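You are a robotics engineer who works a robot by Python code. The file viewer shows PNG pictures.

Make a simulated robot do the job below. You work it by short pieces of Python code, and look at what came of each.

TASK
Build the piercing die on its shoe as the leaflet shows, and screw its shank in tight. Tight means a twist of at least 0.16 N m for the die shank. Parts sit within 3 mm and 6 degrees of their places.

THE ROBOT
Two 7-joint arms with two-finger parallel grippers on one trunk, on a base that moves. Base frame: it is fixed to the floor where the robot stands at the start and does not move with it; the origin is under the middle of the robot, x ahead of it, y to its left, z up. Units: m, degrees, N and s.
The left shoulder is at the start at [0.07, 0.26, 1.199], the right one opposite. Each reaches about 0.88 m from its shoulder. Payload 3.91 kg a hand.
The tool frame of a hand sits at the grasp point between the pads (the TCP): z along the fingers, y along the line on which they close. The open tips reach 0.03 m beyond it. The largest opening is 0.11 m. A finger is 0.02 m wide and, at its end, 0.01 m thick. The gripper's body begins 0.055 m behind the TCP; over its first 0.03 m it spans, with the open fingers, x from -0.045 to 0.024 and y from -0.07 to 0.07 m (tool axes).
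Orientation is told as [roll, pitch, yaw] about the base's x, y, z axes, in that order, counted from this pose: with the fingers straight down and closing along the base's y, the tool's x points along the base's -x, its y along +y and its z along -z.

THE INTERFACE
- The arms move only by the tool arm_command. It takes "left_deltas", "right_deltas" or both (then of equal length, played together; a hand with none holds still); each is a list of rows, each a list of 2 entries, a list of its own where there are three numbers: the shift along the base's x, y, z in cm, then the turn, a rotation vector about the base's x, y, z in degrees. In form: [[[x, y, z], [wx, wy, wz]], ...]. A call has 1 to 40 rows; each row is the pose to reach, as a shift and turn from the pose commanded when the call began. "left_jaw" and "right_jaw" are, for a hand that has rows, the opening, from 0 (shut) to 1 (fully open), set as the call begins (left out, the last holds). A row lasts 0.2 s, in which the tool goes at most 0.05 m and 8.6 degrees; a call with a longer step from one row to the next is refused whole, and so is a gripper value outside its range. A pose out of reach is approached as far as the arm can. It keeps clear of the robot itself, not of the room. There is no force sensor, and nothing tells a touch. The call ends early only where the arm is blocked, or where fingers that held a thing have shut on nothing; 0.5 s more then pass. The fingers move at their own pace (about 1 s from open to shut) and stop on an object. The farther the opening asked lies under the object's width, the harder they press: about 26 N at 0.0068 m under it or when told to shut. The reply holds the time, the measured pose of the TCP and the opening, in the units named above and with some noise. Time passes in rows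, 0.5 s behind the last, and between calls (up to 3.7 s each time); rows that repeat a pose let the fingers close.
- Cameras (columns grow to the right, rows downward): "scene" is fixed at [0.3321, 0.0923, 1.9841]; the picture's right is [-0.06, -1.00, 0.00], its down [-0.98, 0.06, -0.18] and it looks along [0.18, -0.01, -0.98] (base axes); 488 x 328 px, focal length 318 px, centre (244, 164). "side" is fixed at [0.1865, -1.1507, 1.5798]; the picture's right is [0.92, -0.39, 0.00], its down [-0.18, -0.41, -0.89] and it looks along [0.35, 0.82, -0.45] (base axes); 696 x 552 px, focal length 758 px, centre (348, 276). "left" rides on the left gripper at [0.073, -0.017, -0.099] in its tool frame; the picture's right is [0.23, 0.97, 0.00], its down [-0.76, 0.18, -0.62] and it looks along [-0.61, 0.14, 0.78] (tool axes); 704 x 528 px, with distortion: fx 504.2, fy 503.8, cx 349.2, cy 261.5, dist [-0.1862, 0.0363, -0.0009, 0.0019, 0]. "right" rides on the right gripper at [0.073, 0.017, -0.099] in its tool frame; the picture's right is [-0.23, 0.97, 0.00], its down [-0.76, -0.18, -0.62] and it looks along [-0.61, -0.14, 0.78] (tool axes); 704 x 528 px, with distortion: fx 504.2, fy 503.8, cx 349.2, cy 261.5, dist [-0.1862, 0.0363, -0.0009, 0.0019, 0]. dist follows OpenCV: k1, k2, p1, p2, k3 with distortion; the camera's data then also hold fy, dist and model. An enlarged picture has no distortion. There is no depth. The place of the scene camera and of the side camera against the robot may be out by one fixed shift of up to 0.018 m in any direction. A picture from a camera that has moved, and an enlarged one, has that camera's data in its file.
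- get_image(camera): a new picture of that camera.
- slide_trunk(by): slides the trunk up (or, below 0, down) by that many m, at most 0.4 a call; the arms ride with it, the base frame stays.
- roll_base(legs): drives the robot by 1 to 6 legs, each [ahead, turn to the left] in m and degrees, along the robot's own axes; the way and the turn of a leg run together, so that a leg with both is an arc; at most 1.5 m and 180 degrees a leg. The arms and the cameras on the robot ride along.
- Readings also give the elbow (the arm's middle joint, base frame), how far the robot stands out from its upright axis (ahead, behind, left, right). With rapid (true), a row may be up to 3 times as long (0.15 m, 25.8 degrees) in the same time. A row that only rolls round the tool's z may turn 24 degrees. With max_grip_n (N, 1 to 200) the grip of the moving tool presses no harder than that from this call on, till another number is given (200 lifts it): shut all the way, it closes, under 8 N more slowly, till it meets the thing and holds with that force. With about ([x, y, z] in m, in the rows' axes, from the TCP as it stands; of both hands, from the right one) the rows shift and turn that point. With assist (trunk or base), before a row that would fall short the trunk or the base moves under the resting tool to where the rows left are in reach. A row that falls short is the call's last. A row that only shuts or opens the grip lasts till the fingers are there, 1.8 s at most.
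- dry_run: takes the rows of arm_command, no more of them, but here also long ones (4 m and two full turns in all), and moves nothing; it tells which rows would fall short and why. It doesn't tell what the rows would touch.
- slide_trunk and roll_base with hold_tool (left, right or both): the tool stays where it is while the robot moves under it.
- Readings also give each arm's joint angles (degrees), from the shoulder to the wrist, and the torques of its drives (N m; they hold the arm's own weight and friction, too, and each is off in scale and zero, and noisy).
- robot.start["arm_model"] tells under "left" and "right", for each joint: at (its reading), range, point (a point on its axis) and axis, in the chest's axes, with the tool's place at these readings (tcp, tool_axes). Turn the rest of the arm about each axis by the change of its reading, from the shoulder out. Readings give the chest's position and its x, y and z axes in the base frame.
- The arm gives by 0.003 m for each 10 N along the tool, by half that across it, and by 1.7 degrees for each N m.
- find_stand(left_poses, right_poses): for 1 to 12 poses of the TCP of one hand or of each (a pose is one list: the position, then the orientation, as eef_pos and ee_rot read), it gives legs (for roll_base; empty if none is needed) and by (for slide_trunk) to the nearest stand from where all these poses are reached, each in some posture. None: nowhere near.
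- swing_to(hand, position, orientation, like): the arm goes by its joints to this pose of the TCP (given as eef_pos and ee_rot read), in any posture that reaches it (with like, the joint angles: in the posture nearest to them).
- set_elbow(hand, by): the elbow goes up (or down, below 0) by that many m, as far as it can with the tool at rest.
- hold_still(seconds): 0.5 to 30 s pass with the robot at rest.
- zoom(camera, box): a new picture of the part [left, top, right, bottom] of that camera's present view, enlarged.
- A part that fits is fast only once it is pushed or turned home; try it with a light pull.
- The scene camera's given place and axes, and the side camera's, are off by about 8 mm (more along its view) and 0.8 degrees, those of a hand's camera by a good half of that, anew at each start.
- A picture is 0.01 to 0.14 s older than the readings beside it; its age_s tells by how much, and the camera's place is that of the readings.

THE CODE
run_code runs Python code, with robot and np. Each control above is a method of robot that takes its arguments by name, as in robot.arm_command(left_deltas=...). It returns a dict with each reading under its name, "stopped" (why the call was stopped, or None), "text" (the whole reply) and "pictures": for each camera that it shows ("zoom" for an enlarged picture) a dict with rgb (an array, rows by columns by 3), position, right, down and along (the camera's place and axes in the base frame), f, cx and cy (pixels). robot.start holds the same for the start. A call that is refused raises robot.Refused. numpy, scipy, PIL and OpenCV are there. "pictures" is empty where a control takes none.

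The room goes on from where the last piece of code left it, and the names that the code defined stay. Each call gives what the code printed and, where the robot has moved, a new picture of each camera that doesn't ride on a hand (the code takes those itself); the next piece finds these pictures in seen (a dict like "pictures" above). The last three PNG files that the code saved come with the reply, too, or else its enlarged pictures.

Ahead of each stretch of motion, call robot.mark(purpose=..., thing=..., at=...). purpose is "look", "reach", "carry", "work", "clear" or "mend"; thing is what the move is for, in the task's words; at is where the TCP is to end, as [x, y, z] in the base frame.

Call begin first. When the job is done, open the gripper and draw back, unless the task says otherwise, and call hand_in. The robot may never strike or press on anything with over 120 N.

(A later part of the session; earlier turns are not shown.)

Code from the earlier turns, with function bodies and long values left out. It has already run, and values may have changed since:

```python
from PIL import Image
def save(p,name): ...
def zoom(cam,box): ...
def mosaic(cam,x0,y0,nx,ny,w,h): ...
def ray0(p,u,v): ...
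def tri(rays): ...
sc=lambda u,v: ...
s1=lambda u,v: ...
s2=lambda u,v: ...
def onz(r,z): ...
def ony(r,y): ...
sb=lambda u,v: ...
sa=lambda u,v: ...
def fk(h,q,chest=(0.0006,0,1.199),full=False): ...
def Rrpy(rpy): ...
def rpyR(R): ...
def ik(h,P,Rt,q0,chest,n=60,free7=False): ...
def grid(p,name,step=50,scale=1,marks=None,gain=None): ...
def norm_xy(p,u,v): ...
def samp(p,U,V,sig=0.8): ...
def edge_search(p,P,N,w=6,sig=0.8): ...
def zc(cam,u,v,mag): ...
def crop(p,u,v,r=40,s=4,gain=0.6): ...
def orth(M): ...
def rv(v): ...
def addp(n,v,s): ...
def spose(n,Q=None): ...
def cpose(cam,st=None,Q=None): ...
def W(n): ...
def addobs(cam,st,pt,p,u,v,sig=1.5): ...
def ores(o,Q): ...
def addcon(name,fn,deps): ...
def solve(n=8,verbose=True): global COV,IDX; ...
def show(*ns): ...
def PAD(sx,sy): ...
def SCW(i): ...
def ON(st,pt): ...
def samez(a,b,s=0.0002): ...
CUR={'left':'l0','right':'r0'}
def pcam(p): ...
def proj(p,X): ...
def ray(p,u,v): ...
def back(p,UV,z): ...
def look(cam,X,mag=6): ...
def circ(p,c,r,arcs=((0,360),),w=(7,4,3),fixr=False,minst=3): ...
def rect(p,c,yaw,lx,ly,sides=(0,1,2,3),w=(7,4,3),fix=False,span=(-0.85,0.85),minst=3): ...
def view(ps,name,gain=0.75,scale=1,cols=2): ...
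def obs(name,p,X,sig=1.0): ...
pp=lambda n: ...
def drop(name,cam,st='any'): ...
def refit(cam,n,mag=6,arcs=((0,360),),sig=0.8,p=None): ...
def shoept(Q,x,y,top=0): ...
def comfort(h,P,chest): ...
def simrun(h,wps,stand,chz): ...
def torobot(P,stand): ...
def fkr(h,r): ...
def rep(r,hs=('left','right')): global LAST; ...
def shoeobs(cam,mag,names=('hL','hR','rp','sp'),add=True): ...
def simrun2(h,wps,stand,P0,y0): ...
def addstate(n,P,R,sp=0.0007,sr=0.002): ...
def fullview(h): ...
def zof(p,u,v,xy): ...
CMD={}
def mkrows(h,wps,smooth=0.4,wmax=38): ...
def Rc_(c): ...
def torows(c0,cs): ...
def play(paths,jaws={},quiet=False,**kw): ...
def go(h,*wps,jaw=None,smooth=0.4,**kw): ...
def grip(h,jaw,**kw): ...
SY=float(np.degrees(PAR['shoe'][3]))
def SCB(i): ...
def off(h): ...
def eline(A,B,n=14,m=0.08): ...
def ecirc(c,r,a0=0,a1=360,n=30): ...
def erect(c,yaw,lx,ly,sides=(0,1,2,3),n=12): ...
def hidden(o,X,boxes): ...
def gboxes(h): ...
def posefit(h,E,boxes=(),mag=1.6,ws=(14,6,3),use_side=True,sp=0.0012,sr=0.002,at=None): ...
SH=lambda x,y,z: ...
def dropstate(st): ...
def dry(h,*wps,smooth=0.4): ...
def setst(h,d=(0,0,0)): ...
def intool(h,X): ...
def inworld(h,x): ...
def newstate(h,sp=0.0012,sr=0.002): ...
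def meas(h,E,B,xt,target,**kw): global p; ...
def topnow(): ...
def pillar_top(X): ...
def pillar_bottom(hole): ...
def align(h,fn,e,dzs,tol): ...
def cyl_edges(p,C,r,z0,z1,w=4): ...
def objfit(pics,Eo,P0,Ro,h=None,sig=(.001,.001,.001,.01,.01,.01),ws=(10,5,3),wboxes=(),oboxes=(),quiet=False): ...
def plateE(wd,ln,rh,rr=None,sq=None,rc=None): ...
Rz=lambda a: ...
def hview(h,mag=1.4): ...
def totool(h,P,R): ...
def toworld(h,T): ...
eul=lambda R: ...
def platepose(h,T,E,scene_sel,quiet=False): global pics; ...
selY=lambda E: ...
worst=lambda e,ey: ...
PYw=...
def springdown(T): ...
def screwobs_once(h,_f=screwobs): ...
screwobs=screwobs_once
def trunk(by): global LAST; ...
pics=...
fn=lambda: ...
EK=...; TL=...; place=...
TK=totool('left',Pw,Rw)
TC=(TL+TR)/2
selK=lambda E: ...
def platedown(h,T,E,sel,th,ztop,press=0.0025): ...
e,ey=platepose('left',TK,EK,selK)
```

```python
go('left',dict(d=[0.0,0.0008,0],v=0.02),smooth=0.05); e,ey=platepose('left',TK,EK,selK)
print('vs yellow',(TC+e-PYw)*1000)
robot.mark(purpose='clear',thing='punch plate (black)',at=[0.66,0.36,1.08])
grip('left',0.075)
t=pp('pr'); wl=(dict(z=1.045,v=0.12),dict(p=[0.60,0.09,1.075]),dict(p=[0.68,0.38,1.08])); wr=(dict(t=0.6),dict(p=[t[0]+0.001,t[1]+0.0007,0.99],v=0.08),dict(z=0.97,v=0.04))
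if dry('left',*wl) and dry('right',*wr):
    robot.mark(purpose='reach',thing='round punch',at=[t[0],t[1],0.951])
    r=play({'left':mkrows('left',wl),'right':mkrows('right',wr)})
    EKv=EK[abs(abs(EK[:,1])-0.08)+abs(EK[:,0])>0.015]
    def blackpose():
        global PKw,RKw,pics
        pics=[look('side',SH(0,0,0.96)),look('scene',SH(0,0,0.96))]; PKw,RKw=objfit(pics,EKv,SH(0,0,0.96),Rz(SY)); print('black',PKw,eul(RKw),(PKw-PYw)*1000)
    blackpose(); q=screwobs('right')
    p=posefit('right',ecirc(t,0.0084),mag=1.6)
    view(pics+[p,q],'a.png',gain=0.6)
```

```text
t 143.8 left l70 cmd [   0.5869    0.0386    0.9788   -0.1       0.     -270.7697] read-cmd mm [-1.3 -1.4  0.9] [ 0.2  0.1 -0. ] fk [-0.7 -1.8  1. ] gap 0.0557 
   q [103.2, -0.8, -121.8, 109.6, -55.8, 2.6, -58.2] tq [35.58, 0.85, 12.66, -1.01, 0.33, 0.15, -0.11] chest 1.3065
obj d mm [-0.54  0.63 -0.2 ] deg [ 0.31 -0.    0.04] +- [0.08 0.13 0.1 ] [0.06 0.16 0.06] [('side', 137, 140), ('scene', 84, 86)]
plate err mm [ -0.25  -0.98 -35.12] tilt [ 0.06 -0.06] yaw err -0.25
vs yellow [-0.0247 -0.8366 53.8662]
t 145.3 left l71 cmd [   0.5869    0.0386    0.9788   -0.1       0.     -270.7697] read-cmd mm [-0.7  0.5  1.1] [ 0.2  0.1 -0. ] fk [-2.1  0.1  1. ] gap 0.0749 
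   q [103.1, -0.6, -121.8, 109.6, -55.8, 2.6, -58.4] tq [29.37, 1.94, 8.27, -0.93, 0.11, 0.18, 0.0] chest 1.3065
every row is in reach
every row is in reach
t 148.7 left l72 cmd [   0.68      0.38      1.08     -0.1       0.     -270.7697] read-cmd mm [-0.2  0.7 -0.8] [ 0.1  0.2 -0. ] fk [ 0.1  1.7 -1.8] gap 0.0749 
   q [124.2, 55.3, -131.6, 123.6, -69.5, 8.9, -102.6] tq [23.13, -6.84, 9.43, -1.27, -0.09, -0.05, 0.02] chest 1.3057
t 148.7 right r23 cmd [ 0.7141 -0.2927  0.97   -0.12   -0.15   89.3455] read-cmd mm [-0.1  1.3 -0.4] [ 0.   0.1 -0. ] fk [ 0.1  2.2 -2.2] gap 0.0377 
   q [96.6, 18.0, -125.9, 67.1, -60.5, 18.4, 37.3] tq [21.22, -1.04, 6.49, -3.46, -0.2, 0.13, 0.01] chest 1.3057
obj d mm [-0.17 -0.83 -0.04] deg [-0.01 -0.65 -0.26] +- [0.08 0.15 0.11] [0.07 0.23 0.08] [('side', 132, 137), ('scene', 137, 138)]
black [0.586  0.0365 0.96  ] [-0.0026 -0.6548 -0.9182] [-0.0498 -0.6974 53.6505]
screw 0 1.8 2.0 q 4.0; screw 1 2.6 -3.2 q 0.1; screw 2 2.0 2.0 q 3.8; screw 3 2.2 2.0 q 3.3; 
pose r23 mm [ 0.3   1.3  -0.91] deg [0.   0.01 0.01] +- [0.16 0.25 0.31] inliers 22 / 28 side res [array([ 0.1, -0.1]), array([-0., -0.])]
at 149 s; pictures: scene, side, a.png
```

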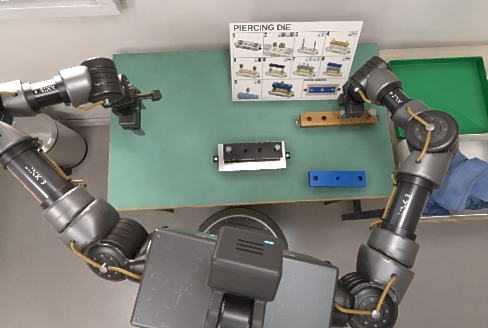

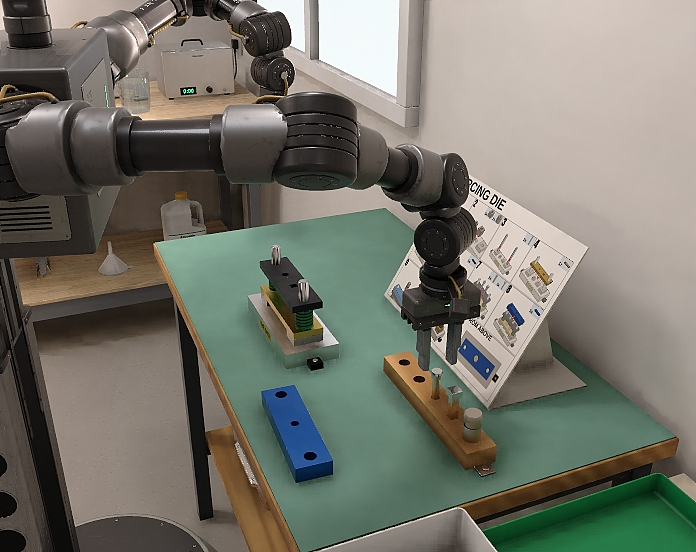

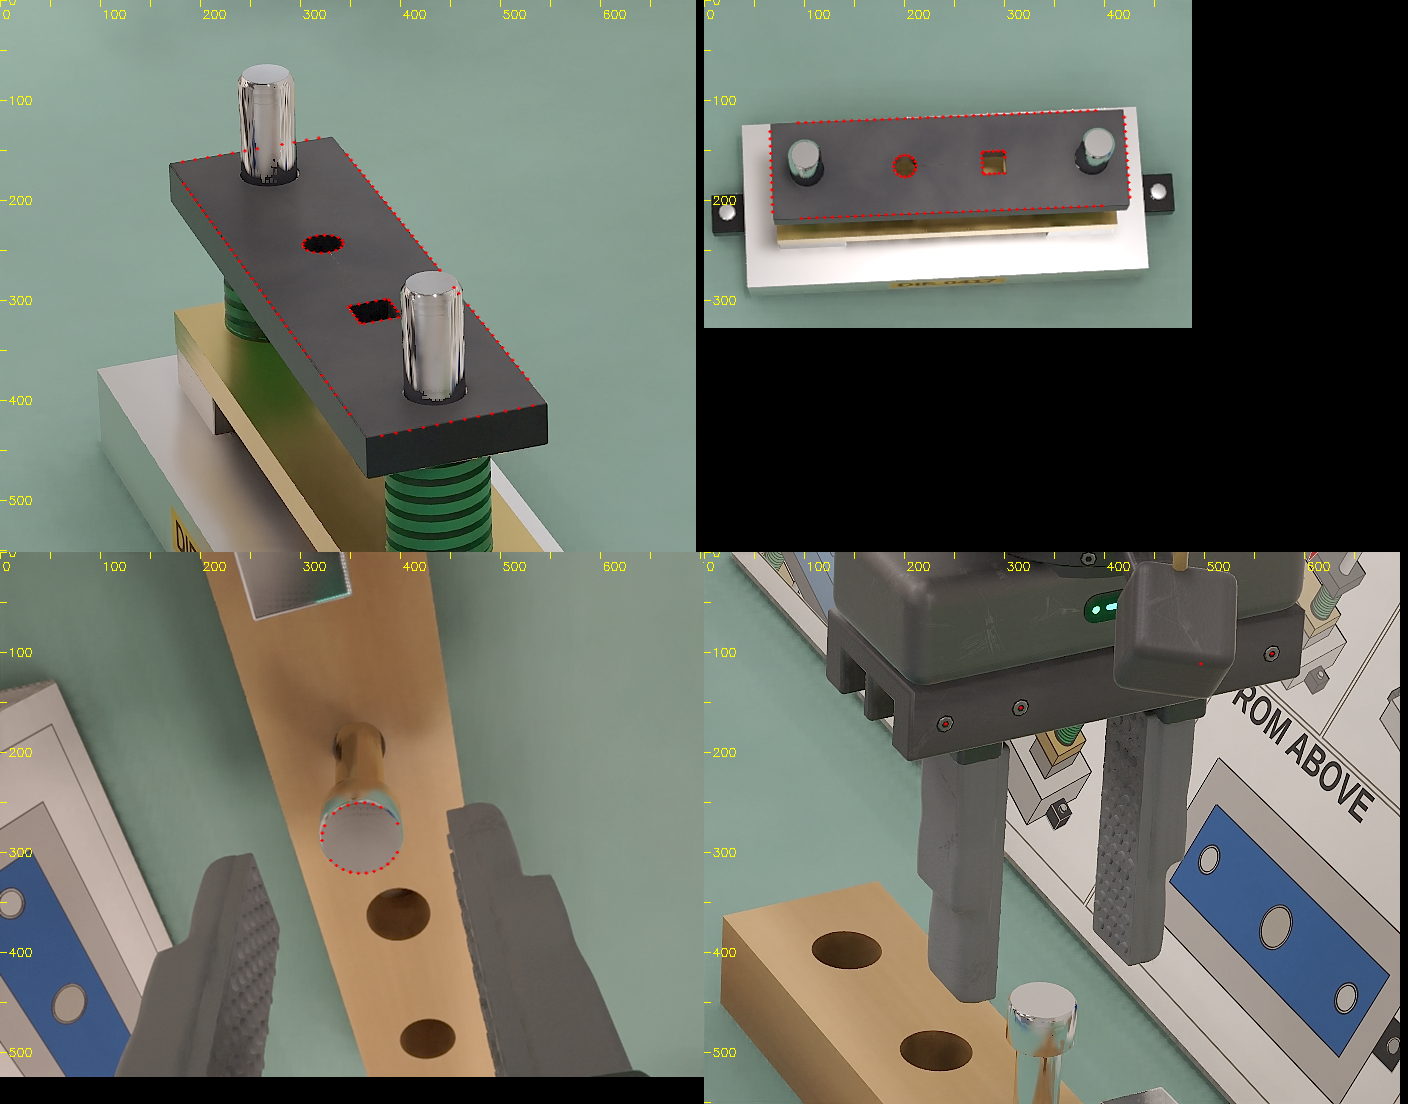

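```python
r=go('right',dict(d=[-0.0011,-0.0017,-0.01],v=0.05),dict(z=0.9492,v=0.04)); r=grip('right',0)
q=screwobs('right'); t=pp('pr'); p=posefit('right',ecirc(t,0.0084),mag=1.6)
a=look('right',t,3); c,r_,qq=circ(a,t,0.0084,w=(14,6,3)); top_tool=intool('right',c); print(top_tool,r_,qq)
HR=PKw+Rz(eul(RKw)[2])@[0,.025,0]; HS=PKw+Rz(eul(RKw)[2])@[0,-.025,0]; YR=PYw+Rz(SY)@[0,.025,0]; YS=PYw+Rz(SY)@[0,-.025,0]
tg=HR-Rc_(CMD['right'])@np.r_[top_tool[:2],0]
robot.mark(purpose='carry',thing='round punch',at=[tg[0],tg[1],0.992])
w=(dict(z=0.99,v=0.07),dict(p=[0.70,-0.24,1.04],v=0.16),dict(p=[0.65,0.03,1.08]),dict(p=[tg[0]+0.015,tg[1],1.08],v=0.14),dict(p=[tg[0],tg[1],1.075],v=0.06),dict(z=1.064,v=0.03))
if dry('right',*w):
    r=go('right',*w); q=screwobs('right')
    E6=np.vstack([place(EKv,PKw,Rz(eul(RKw)[2])),ecirc(TL,0.0075)]); BPu=[([-.0095,-.0095,.018],[.0095,.0095,.032]),([-.007,-.007,.03],[.007,.007,.097])]
    p=posefit('right',E6,BPu)
    X=inworld('right',top_tool+[0,0,0.075]); s=look('side',X+[0,0,0.02]); s['mk']=list(proj(s,[X,inworld('right',top_tool)])); b=look('right',X+[0,0,0.02],3); b['mk']=list(proj(b,[X,inworld('right',top_tool)]))
    view([a,p,s,b],'a.png',gain=0.6)
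```

```text
t 150.0 right r24 cmd [ 0.713  -0.2944  0.9492 -0.12   -0.15   89.3455] read-cmd mm [-1.9  1.   0. ] [0.  0.1 0.1] fk [-1.3 -0.7 -0.6] gap 0.0377 
   q [93.8, 18.4, -124.0, 65.6, -60.9, 16.2, 35.7] tq [20.85, -0.89, 6.4, -2.62, -0.17, 0.05, 0.02] chest 1.3054
t 150.8 right r25 cmd [ 0.713  -0.2944  0.9492 -0.12   -0.15   89.3455] read-cmd mm [-1.8  0.9 -0.2] [0.  0.1 0.1] fk [-1.3 -1.7 -0.6] gap 0.0167 
   q [93.8, 18.4, -124.1, 65.5, -60.9, 16.2, 35.6] tq [21.5, -1.53, 6.68, -3.02, -0.12, 0.15, 0.05] chest 1.3055
screw 0 -2.6 -0.2 q 3.9; screw 1 -5.8 -6.2 q 0.2; screw 2 -2.4 0.0 q 3.8; screw 3 -2.0 -0.4 q 3.6; 
pose r25 mm [-0.68  0.73 -0.53] deg [ 0.   -0.02 -0.01] +- [0.28 0.33 0.37] inliers 12 / 14 side res [array([ 0.4, -0.2]), array([ 0.3, -0.4])]
[-0.0004  0.      0.0197] 0.008414572970825786 0.7247863247863248
every row is in reach
t 155.3 right r26 cmd [ 0.5865  0.0611  1.064  -0.12   -0.15   89.3455] read-cmd mm [-2.1  1.7  0.2] [0.  0.1 0.1] fk [-3.  -0.9 -0.4] gap 0.0167 
   q [106.8, -9.4, -105.8, 100.4, -68.9, 13.0, 95.2] tq [16.25, 1.62, 8.37, -2.44, -0.25, 0.12, -0.02] chest 1.3055
screw 0 0.0 -0.6 q 3.9; screw 1 0.2 -0.6 q 3.8; screw 2 0.0 -0.6 q 3.6; screw 3 0.2 -0.6 q 3.6; 
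pose r26 mm [-2.43  0.82 -0.09] deg [0.03 0.06 0.03] +- [0.14 0.29 0.24] inliers 53 / 62 side res [array([-0.2,  0.3]), array([-0.4,  0.2])]
at 155 s; pictures: scene, side, a.png
```

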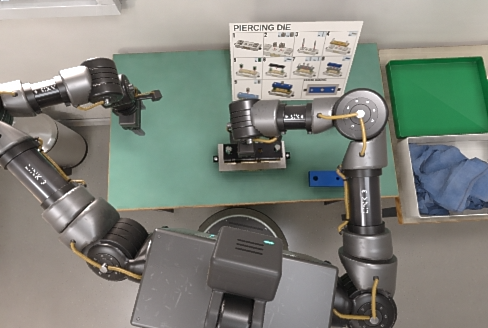

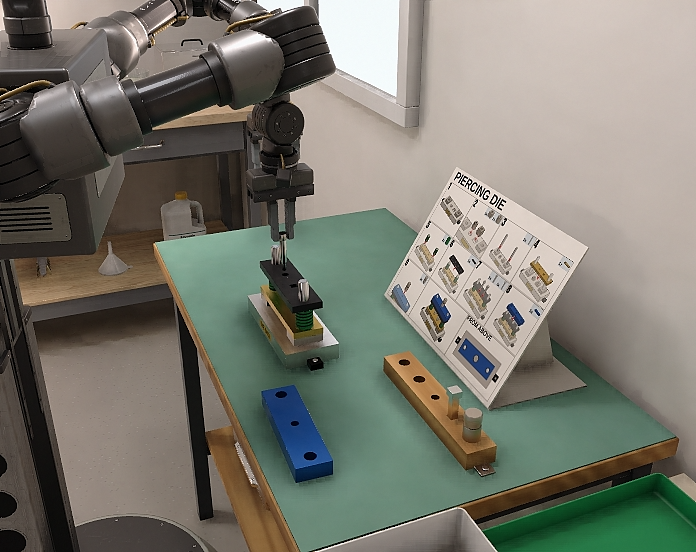

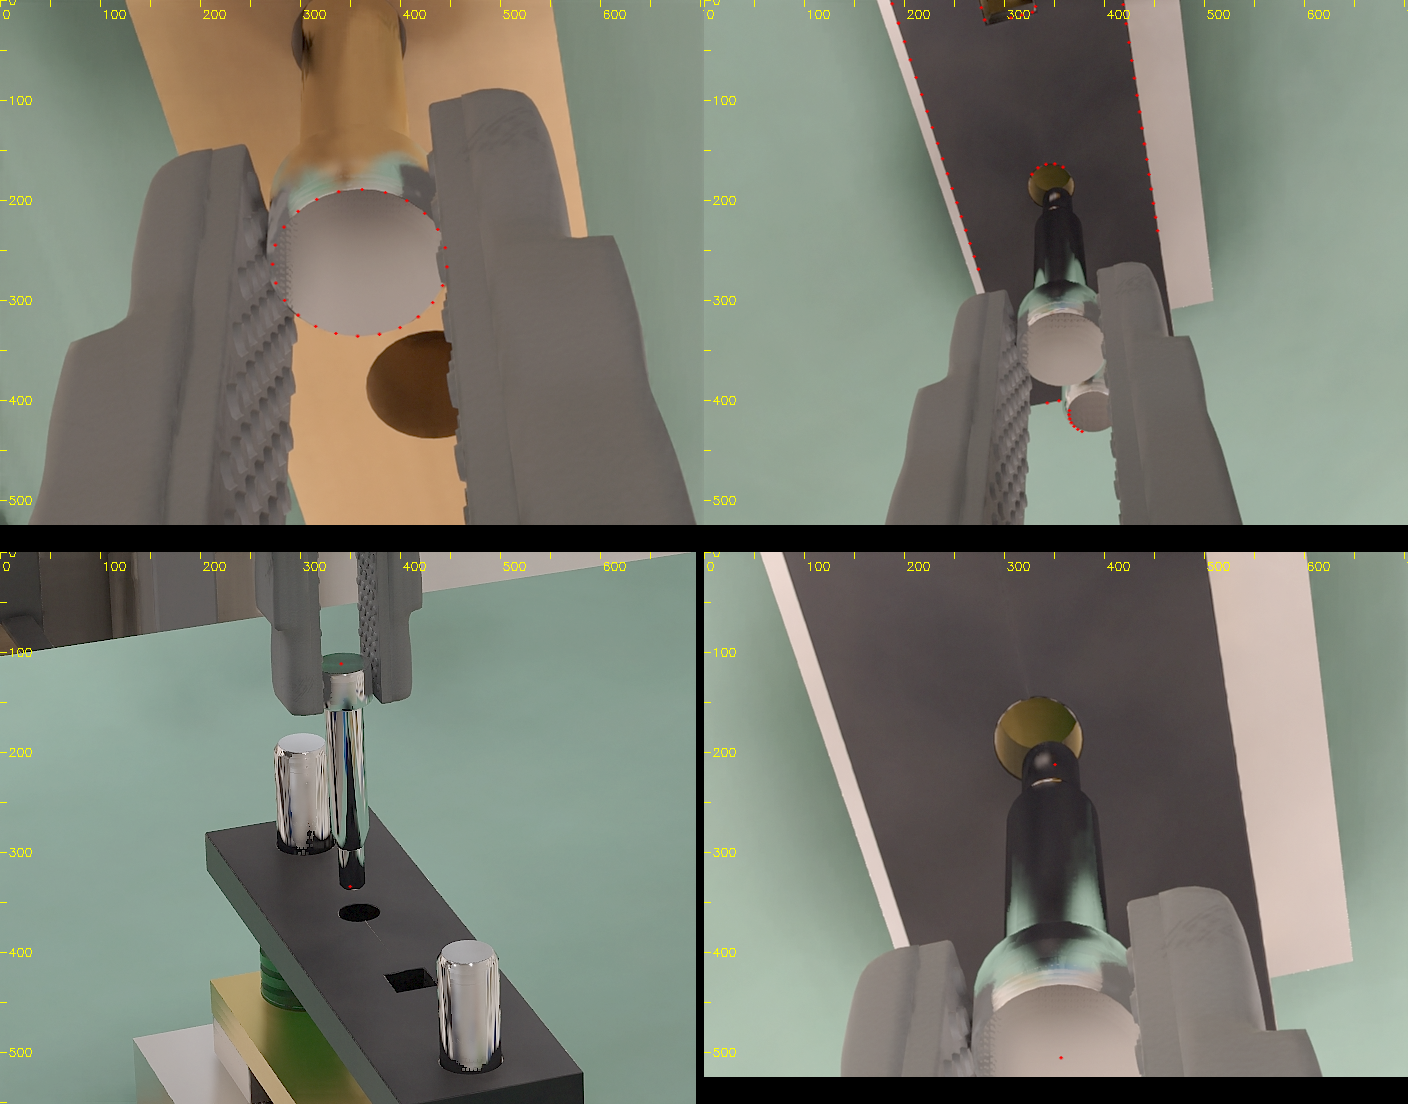

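```python
T0=inworld('right',top_tool); b=look('right',T0-[0,0,0.065],6); s=look('side',T0-[0,0,0.04])
for dz,rr_ in ((0.074,0.004),(0.0605,0.00575)):
    X=T0-[0,0,dz]+[0.0005,0,0]
    print(dz,'hand',circ(b,X,rr_,((185,355),),w=(10,6,3)),'side',circ(s,X,rr_,((180,330),),w=(4,3),fixr=True))
print(T0,HR,YR)
print('tip',cyl_edges(s,T0,0.004,T0[2]-0.072,T0[2]-0.063),'shank low',cyl_edges(s,T0,0.00575,T0[2]-0.058,T0[2]-0.045),'shank up',cyl_edges(s,T0,0.00575,T0[2]-0.03,T0[2]-0.018))
print('hand shank low',cyl_edges(b,T0,0.00575,T0[2]-0.058,T0[2]-0.045,w=12))
print(circ(b,HR,0.0063,((180,400),)))
Image.fromarray(np.hstack([grid(b,None,marks=b['mk'],gain=0.6)[:520],crop(s,350,350,65,4)])).save('a.png')
```

```text
0.074 hand (array([0.5848, 0.0623, 0.9702]), np.float64(0.004016616947433701), 0.9714285714285714) side (array([0.5846, 0.0618, 0.9702]), np.float64(0.004), 0.6774193548387096)
0.0605 hand (array([0.5844, 0.0617, 0.9837]), np.float64(0.0054563743327020455), 0.21568627450980393) side (array([0.5847, 0.0634, 0.9837]), np.float64(0.00575), 0.5111111111111111)
[0.584  0.0623 1.0442] [0.5864 0.0615 0.96  ] [0.5864 0.0622 0.9063]
tip ('lateral mm', np.float64(-0.7104421859835321), 'radius', np.float64(3.888337656591828)) shank low ('lateral mm', np.float64(-0.5557498841116744), 'radius', np.float64(5.988991544444759)) shank up ('lateral mm', np.float64(-0.01890745689981896), 'radius', np.float64(5.4817669959651685))
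hand shank low ('lateral mm', np.float64(-0.4680283864813146), 'radius', np.float64(5.9631444346244855))
(array([0.5866, 0.0616, 0.96  ]), np.float64(0.006263515355952132), 0.8435517970401691)
at 155 s; pictures: a.png
```

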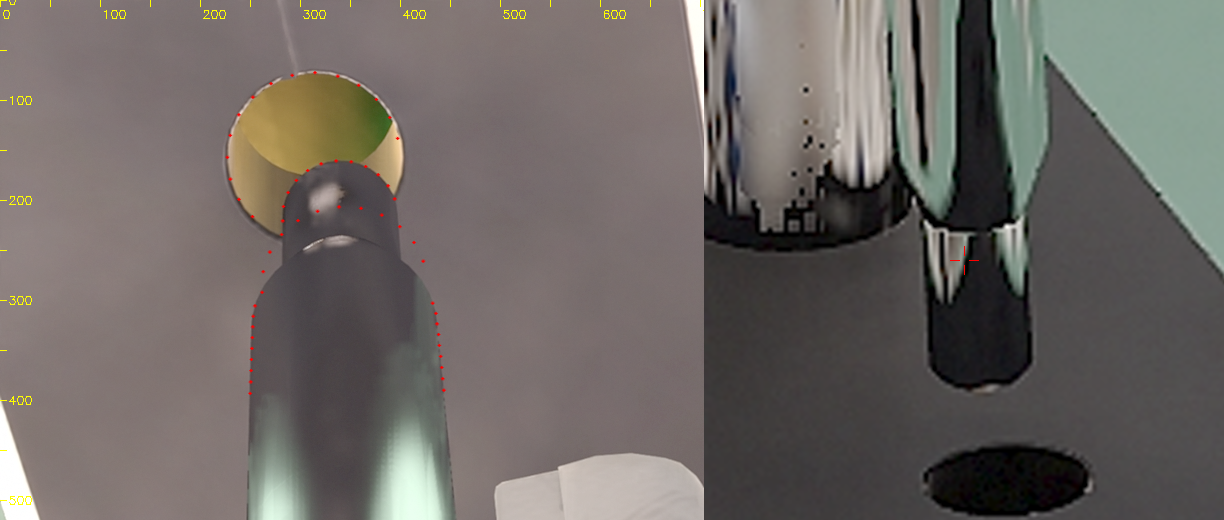

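```python
tip_tool=intool('right',[0.5847,0.0623,0.9700]); sh_tool=top_tool+(tip_tool-top_tool)*(56/74)
def line(z,A,B): # aim line between the punch plate's and the stripper's hole
    a=A[:2]+0.2*(B[:2]-A[:2]); b=B[:2]-0.2*(B[:2]-A[:2]); return np.r_[a+(b-a)*(0.955-z)/0.049,z]
def cmd_for(h,xt,target,tilt=None,dyaw=0):
    c=CMD[h].copy(); P,R=spose(CUR[h]); c[5]+=dyaw
    if tilt is not None: c[3:5]=tilt
    Rn=Rc_(c)@Rc_(CMD[h]).T@R; return c[:3]+(np.array(target)-(P+Rn@xt))
def pstate(A,B):
    global p
    screwobs('right'); p=posefit('right',E6,BPu); tp=inworld('right',tip_tool); hd=inworld('right',top_tool); at=tp+(hd-tp)*(0.957-tp[2])/(hd[2]-tp[2])
    print('tip z',tp[2].round(4),'head z',hd[2].round(4),'tip-yellow',((tp-B)[:2]*1000).round(2),'axis-black',((at-A)[:2]*1000).round(2)); return tp,at
tl=[-0.12+0.4,-0.15+0.5]
c1=cmd_for('right',tip_tool,line(0.964,HR,YR),tl); c2=cmd_for('right',tip_tool,line(0.949,HR,YR),tl)
go('right',dict(p=c1,tilt=tl,v=0.02),dict(p=c2,v=0.03),smooth=0.2); tp,at=pstate(HR,YR)
if np.linalg.norm((at-HR)[:2])<0.0015:
    go('right',dict(p=cmd_for('right',tip_tool,line(0.946,HR,YR)),v=0.012),dict(p=cmd_for('right',tip_tool,line(0.935,HR,YR)),v=0.025),smooth=0.1); tp,at=pstate(HR,YR)
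    if tp[2]<0.937:
        go('right',dict(p=cmd_for('right',tip_tool,line(0.909,HR,YR)),v=0.04),smooth=0.2); tp,at=pstate(HR,YR)
def headnow(r=0.0084):
    X=inworld('right',top_tool); a=look('right',X,3); c,r_,qq=circ(a,X,r,w=(10,6,3)); print('top in tool',intool('right',c),top_tool,round(qq,2)); return a
view([p,headnow(),look('side',HR-[0,0,0.01])],'a.png',gain=0.6)
```

```text
t 156.7 right r27 cmd [ 0.589   0.0599  1.043   0.28    0.35   89.3455] read-cmd mm [-0.5 -1.  -0.7] [0.1 0.1 0.2] fk [-2.  -0.9 -0.7] gap 0.0167 
   q [104.2, -9.5, -107.5, 98.8, -67.9, 11.4, 93.6] tq [16.83, 0.65, 8.08, -2.28, 0.04, 0.11, -0.01] chest 1.3055
screw 0 -3.6 -0.2 q 4.0; screw 1 -3.6 -0.4 q 3.8; screw 2 -3.6 -0.6 q 3.6; screw 3 -3.4 -0.8 q 3.7; 
pose r27 mm [-1.37  0.74 -0.39] deg [0.04 0.08 0.02] +- [0.13 0.27 0.24] inliers 29 / 46 side res [array([-0.2, -0. ]), array([-0.2,  0.1])]
tip z 0.9487 head z 1.0229 tip-yellow [ 1.08 -0.58] axis-black [1.01 0.06]
t 157.9 right r28 cmd [ 0.588   0.0601  1.0293  0.28    0.35   89.3455] read-cmd mm [-1.9  0.1  1. ] [0.3 0.1 0.1] fk [-1.8 -1.4  0. ] gap 0.0167 
   q [102.7, -9.5, -108.4, 98.8, -67.3, 9.7, 93.5] tq [15.79, 1.24, 8.19, -1.3, -0.46, 0.39, -0.04] chest 1.3055
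screw 0 1.0 -1.4 q 4.0; screw 1 1.2 -1.2 q 3.7; screw 2 1.4 -1.4 q 3.9; screw 3 1.2 -1.6 q 3.5; 
pose r28 mm [-1.32  0.53  0.25] deg [0.02 0.06 0.01] +- [0.13 0.27 0.24] inliers 40 / 51 side res [array([-0.1,  0.4]), array([-0.3,  0. ])]
tip z 0.9356 head z 1.0099 tip-yellow [ 0.12 -0.63] axis-black [ 0.05 -0.06]
t 159.3 right r29 cmd [ 0.5879  0.0605  1.0027  0.28    0.35   89.3455] read-cmd mm [-1.5  0.6 -0.2] [0.2 0.  0.2] fk [-1.1  1.4 -0.8] gap 0.0167 
   q [100.6, -10.7, -111.5, 97.6, -65.1, 7.6, 93.2] tq [15.89, 0.02, 7.9, -1.13, -0.11, 0.55, -0.04] chest 1.3044
screw 0 -3.2 0.8 q 4.0; screw 1 -3.2 1.0 q 3.7; screw 2 -3.4 1.4 q 3.5; screw 3 -3.4 1.2 q 3.8; 
pose r29 mm [-1.44  0.41 -0.47] deg [-0.02 -0.03 -0.02] +- [0.13 0.18 0.23] inliers 33 / 44 side res [array([0.2, 0.5]), array([0.1, 0.3])]
tip z 0.9083 head z 0.9825 tip-yellow [ 0.04 -0.35] axis-black [-0.11  0.07]
top in tool [-0.0005  0.      0.0197] [-0.0004  0.      0.0197] 0.79
at 159 s; pictures: scene, side, a.png
```

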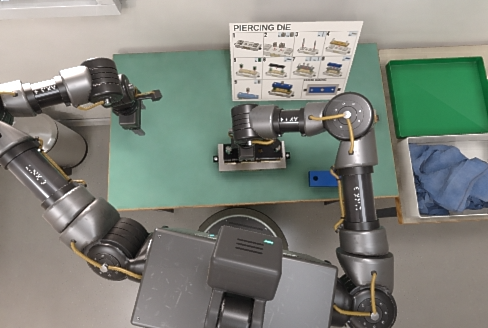

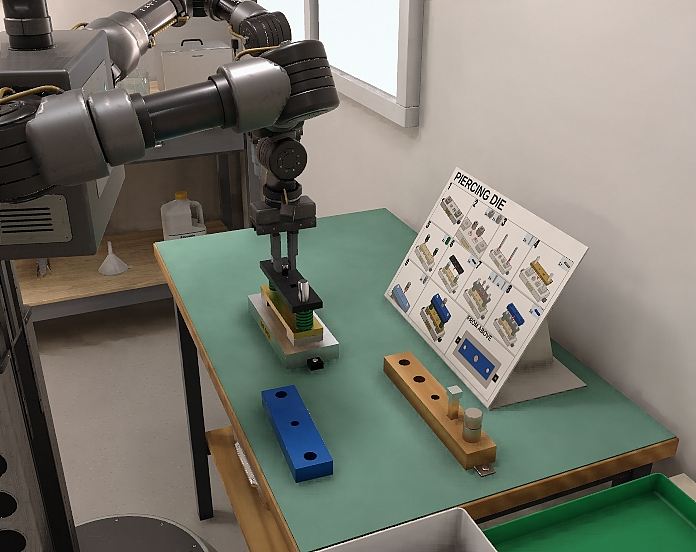

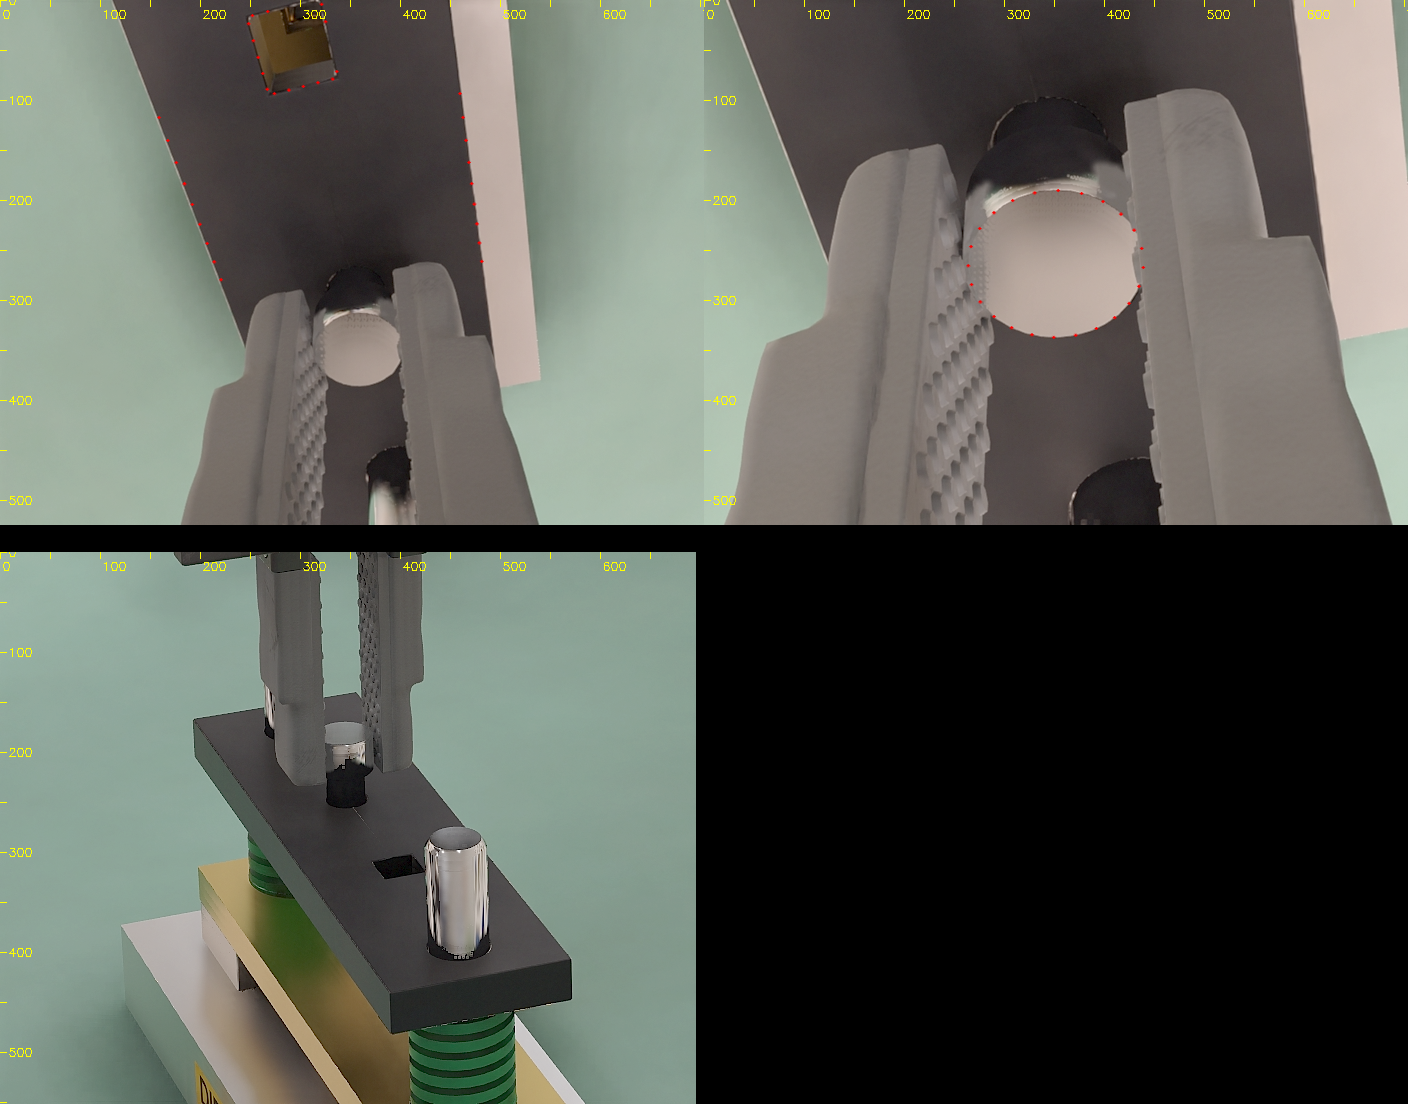

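```python
go('right',dict(d=[0,0.0002,-0.002],v=0.012),dict(d=[0,0.0001,-0.0098],v=0.02),smooth=0.1); tp,at=pstate(HR,YR)
view([p,headnow(),look('side',HR-[0,0,0.01])],'a.png',gain=0.6)
```

```text
t 160.4 right r30 cmd [ 0.5879  0.0608  0.9909  0.28    0.35   89.3455] read-cmd mm [-1.2  0.4  0.5] [0.2 0.  0.2] fk [-2.   1.6  0.1] gap 0.0167 
   q [99.3, -11.0, -112.3, 96.6, -64.7, 6.8, 92.5] tq [14.64, -0.79, 6.92, -1.21, -0.01, 0.33, 0.0] chest 1.3039
screw 0 -2.0 -1.8 q 3.8; screw 1 -2.0 -1.8 q 4.2; screw 2 -2.2 -1.8 q 3.7; screw 3 -2.2 -2.0 q 3.5; 
pose r30 mm [-1.26  0.45  0.67] deg [-0.02  0.03 -0.05] +- [0.13 0.16 0.22] inliers 32 / 45 side res [array([-0. ,  0.6]), array([-0.1,  0.5])]
tip z 0.8976 head z 0.9718 tip-yellow [ 0.13 -0.02] axis-black [0.02 0.35]
top in tool [-0.0005  0.      0.0197] [-0.0004  0.      0.0197] 0.77
at 160 s; pictures: scene, side, a.png
```

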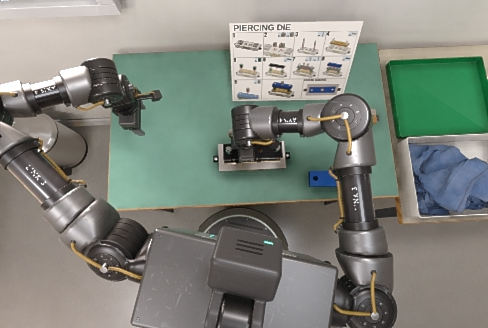

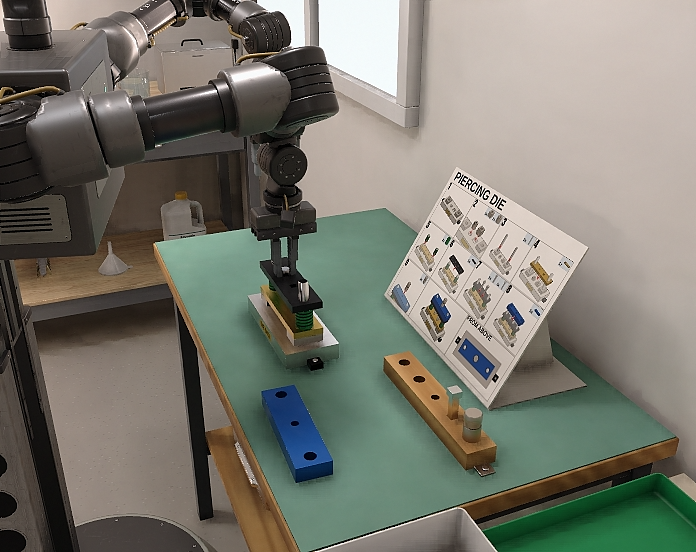

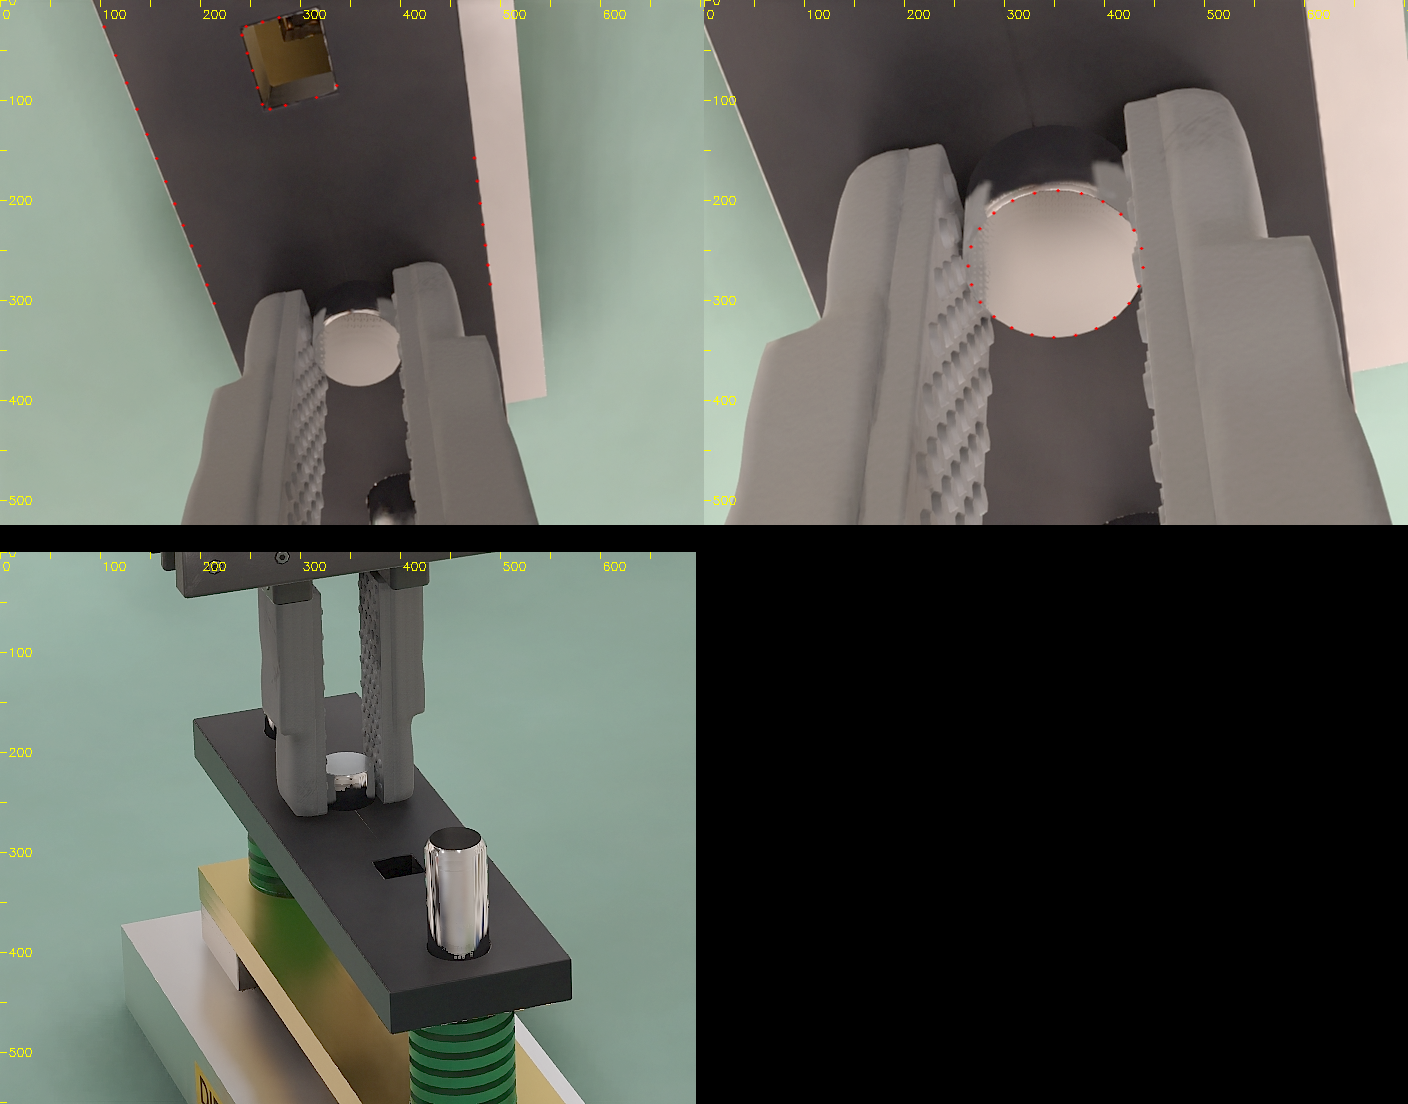

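```python
t=pp('ps'); a=look('scene',t); b=look('side',t); ra=rect(a,t,-0.6,0.018,0.018,w=(4,3,2)); rb_=rect(b,t,-0.6,0.018,0.018); print(ra,rb_)
c=look('scene',pp('sh')); print(circ(c,pp('sh'),0.012),pp('sh'))
PS=np.r_[ra[0][:2],t[2]]; PSY=(ra[1]+rb_[1])/2
robot.mark(purpose='clear',thing='round punch',at=[0.60,0.06,1.045])
grip('right',0.036)
w=(dict(z=1.025,v=0.12),dict(p=[0.64,0.03,1.05],tilt=[-0.12,-0.15]),dict(p=[0.705,-0.27,1.01],yaw=90+PSY),dict(p=[PS[0]+0.0007,PS[1]-0.0006,0.985],v=0.14),dict(z=0.968,v=0.04))
if dry('right',*w):
    robot.mark(purpose='reach',thing='square punch',at=[PS[0],PS[1],0.949])
    r=go('right',*w); q=screwobs('right'); p=posefit('right',erect(PS,PSY,.0175,.0175),mag=1.6)
    blackpose()
    view([a,b,p,pics[0]],'a.png',gain=0.6)
```

```text
(array([ 0.712 , -0.3477,  0.929 ]), 2.9799244069253628, array([0.0171, 0.0177]), 0.3645833333333333) (array([ 0.7123, -0.3488,  0.929 ]), -0.5707605371698197, array([0.0177, 0.0181]), 0.8854166666666666)
(array([ 0.7119, -0.4037,  0.9243]), np.float64(0.01201074122476514), 0.821078431372549) [ 0.7117 -0.4038  0.9243]
t 161.0 right r31 cmd [ 0.5879  0.0608  0.9909  0.28    0.35   89.3455] read-cmd mm [-1.9 -0.1  0.7] [ 0.  -0.1  0.2] fk [-3.4  1.7 -0.1] gap 0.0355 
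   q [99.3, -11.0, -112.3, 96.9, -64.7, 6.6, 92.8] tq [15.87, -0.01, 7.5, -1.65, -0.06, 0.16, -0.01] chest 1.3038
every row is in reach
t 165.1 right r32 cmd [ 0.7127 -0.3483  0.968  -0.12   -0.15   91.2046] read-cmd mm [ 1.1  0.6 -0.5] [ 0.2  0.3 -0.1] fk [ 1.6  1.3 -0.9] gap 0.0361 
   q [94.6, 21.3, -124.0, 59.4, -63.5, 19.7, 25.0] tq [21.72, -1.37, 6.78, -3.14, -0.11, 0.09, 0.0] chest 1.3053
screw 0 0.8 1.0 q 4.1; screw 1 7.0 4.4 q 0.1; screw 2 0.6 0.0 q 3.5; screw 3 0.8 -0.6 q 3.6; 
pose r32 mm [ 0.63  1.29 -0.53] deg [0.23 0.19 0.06] +- [0.13 0.25 0.31] inliers 35 / 48 side res [array([-1.8, -1.2]), array([-1. , -0.9])]
obj d mm [-0.03 -0.71 -0.09] deg [-0.02 -0.75 -0.23] +- [0.09 0.16 0.13] [0.08 0.23 0.08] [('side', 119, 121), ('scene', 127, 129)]
black [0.5862 0.0367 0.9599] [-0.0084 -0.7474 -0.8847] [ 0.0874 -0.5811 53.5991]
at 165 s; pictures: scene, side, a.png
```

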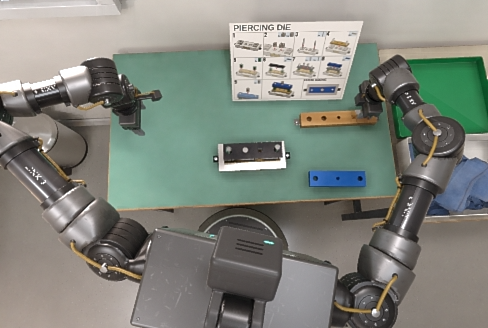

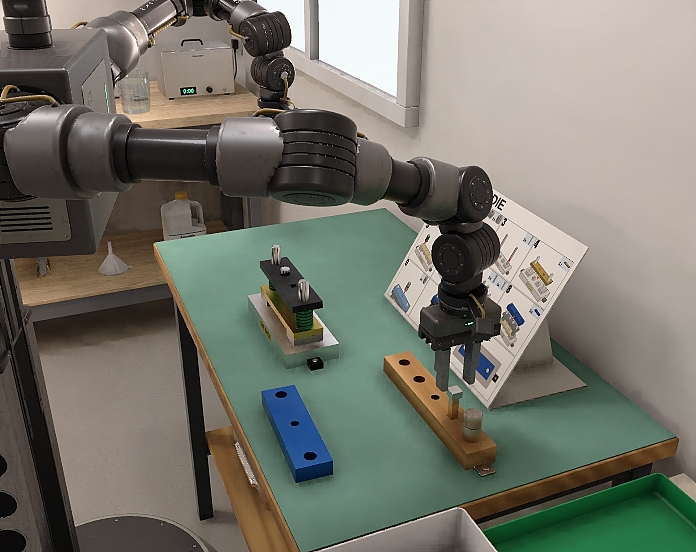

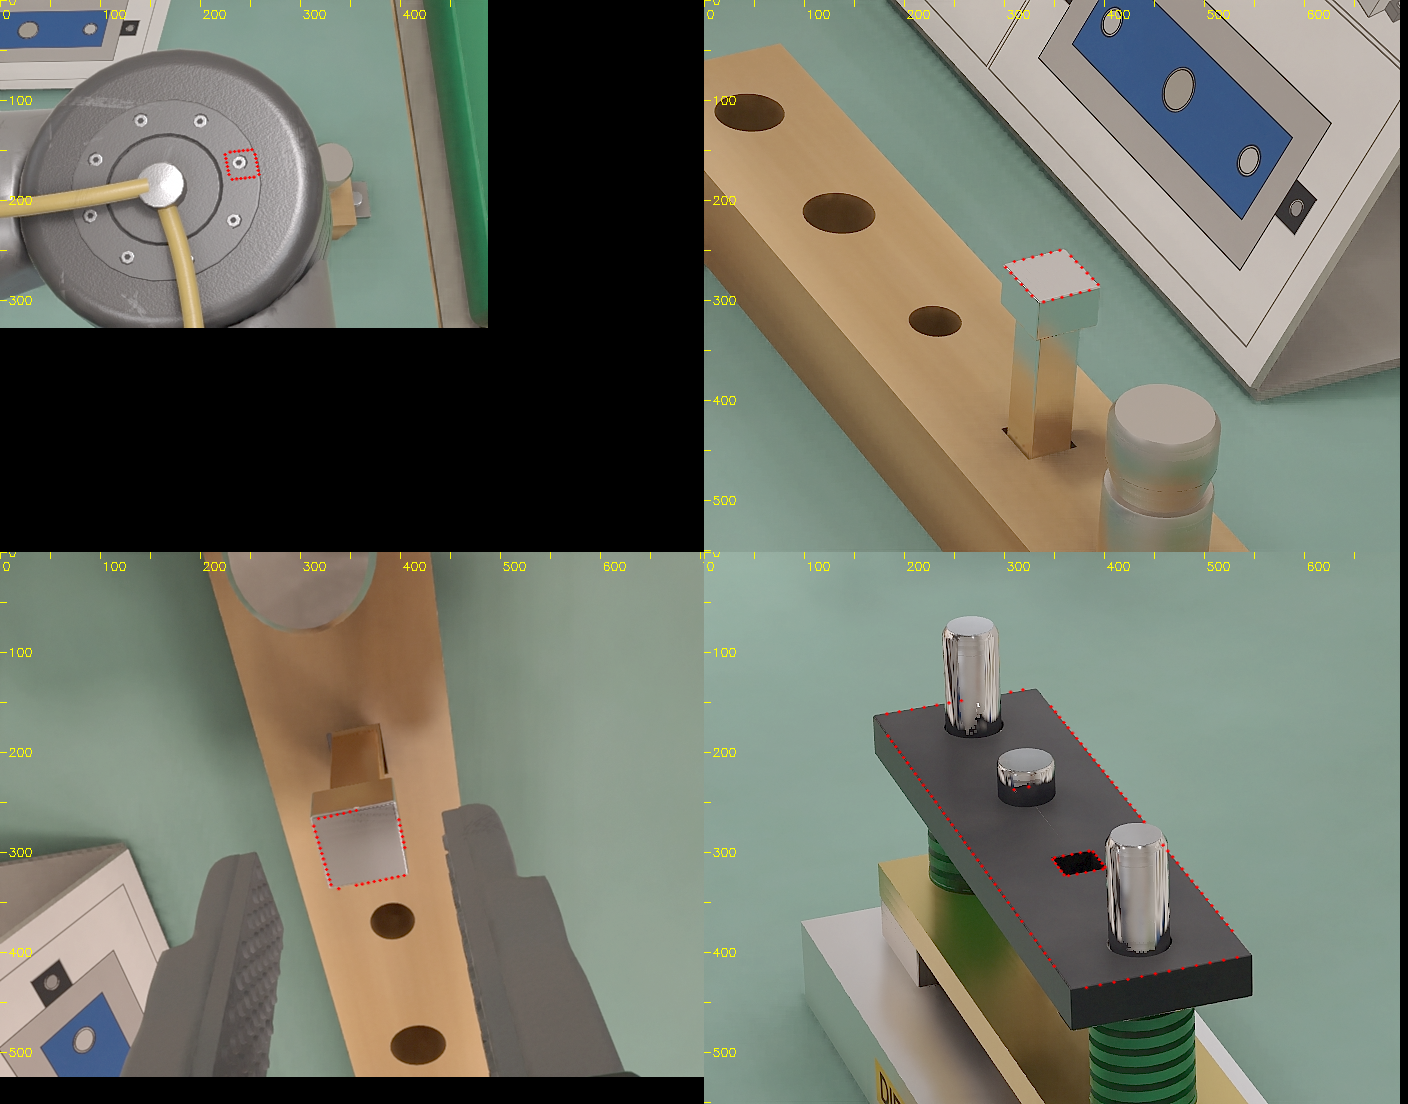

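```python
PS=np.array([0.7123,-0.3489,0.929]);PSY=-0.6
p=posefit('right',erect(PS,PSY,.0178,.0178),mag=1.6); P,R=spose(CUR['right']); d=PS-P
r=go('right',dict(d=[d[0],d[1],-0.01],yaw=90+PSY,tilt=[-0.15,-0.25],v=0.04),dict(z=0.9492,v=0.04)); r=grip('right',0)
q=screwobs('right'); p=posefit('right',erect(PS,PSY,.0178,.0178,(1,3)),mag=1.6)
a=look('right',PS,3); c,yw,l,qq=rect(a,PS,PSY,.0178,.0178,sides=(0,1,3),w=(14,6,3)); top_tool=intool('right',c); print(top_tool,yw,l,qq); top_tool[1]=0
KYw=eul(RKw)[2]; HS=PKw+Rz(KYw)@[0,-.025,0]
tg=HS-Rc_(CMD['right'])@np.r_[top_tool[:2],0]+[0.001,-0.0005,0]
robot.mark(purpose='carry',thing='square punch',at=[tg[0],tg[1],0.992])
w=(dict(z=0.99,v=0.07),dict(p=[0.70,-0.29,1.04],v=0.16),dict(p=[0.66,-0.01,1.08],yaw=90-0.8),dict(p=[tg[0]+0.015,tg[1],1.08],v=0.14),dict(p=[tg[0],tg[1],1.074],v=0.06),dict(z=1.062,v=0.03))
if dry('right',*w):
    r=go('right',*w); q=screwobs('right')
    E6=np.vstack([place(EKv[abs(EKv[:,1]-0.025)+abs(EKv[:,0])>0.012],PKw,Rz(KYw)),ecirc(TL,0.0075)])
    p=posefit('right',E6,BPu)
    T0=inworld('right',top_tool); s=look('side',T0-[0,0,0.05]); b=look('right',T0-[0,0,0.065],5)
    for x in (s,b): x['mk']=list(proj(x,erect(T0-[0,0,0.074],-0.8,.012,.012,n=3)[:,:3]))
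    view([a,p,s,b],'a.png',gain=0.6)
```

```text
pose r32 mm [ 0.64  0.55 -0.37] deg [ 0.06  0.08 -0.01] +- [0.13 0.23 0.3 ] inliers 41 / 48 side res [array([-0.5, -0.9]), array([-0.2, -0.2])]
t 166.4 right r33 cmd [ 0.7117 -0.3495  0.9492 -0.15   -0.25   89.4   ] read-cmd mm [0.3 0.8 0. ] [0.2 0.  0.3] fk [-0.3  0.8 -1.4] gap 0.0361 
   q [92.5, 21.8, -123.4, 59.3, -62.1, 17.8, 26.5] tq [21.0, -1.79, 6.56, -2.72, -0.05, 0.13, 0.02] chest 1.3053
t 167.2 right r34 cmd [ 0.7117 -0.3495  0.9492 -0.15   -0.25   89.4   ] read-cmd mm [-0.6  1.2 -0.2] [0.2 0.  0.3] fk [-0.8  1.4 -1.6] gap 0.0174 
   q [92.5, 21.9, -123.3, 59.6, -62.1, 17.6, 26.6] tq [21.48, -1.37, 6.12, -4.24, -0.21, 0.24, 0.02] chest 1.3053
screw 0 -7.0 -0.4 q 3.9; screw 1 4.6 -7.0 q 0.2; screw 2 -6.8 0.6 q 3.6; screw 3 -6.8 0.6 q 3.5; 
pose r34 mm [-1.63  1.25 -0.54] deg [-0.02 -0.04  0.03] +- [0.34 0.29 0.38] inliers 16 / 16 side res [array([0.4, 0.7]), array([ 0.1, -0.3])]
[ 0.0006 -0.0024  0.0197] 0.04337474858666778 [0.0178 0.0179] 0.7361111111111112
every row is in reach
t 171.8 right r35 cmd [ 0.5868  0.0117  1.062  -0.15   -0.25   89.2   ] read-cmd mm [-1.2  0.6  0.9] [ 0.1  0.  -0.1] fk [ 0.8  1.1 -0.5] gap 0.0173 
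   q [105.7, -2.2, -105.8, 105.1, -70.3, 10.6, 92.6] tq [17.07, 0.24, 8.48, -2.55, -0.07, 0.1, -0.04] chest 1.305
screw 0 -0.8 -1.6 q 4.0; screw 1 -0.6 -1.2 q 4.2; screw 2 -0.8 -1.0 q 4.0; screw 3 -0.8 -1.2 q 3.7; 
pose r35 mm [0.05 1.09 0.15] deg [ 0.   -0.03 -0.05] +- [0.15 0.37 0.26] inliers 35 / 51 side res [array([0.1, 0.5]), array([-0.1,  0. ])]
at 172 s; pictures: scene, side, a.png
```

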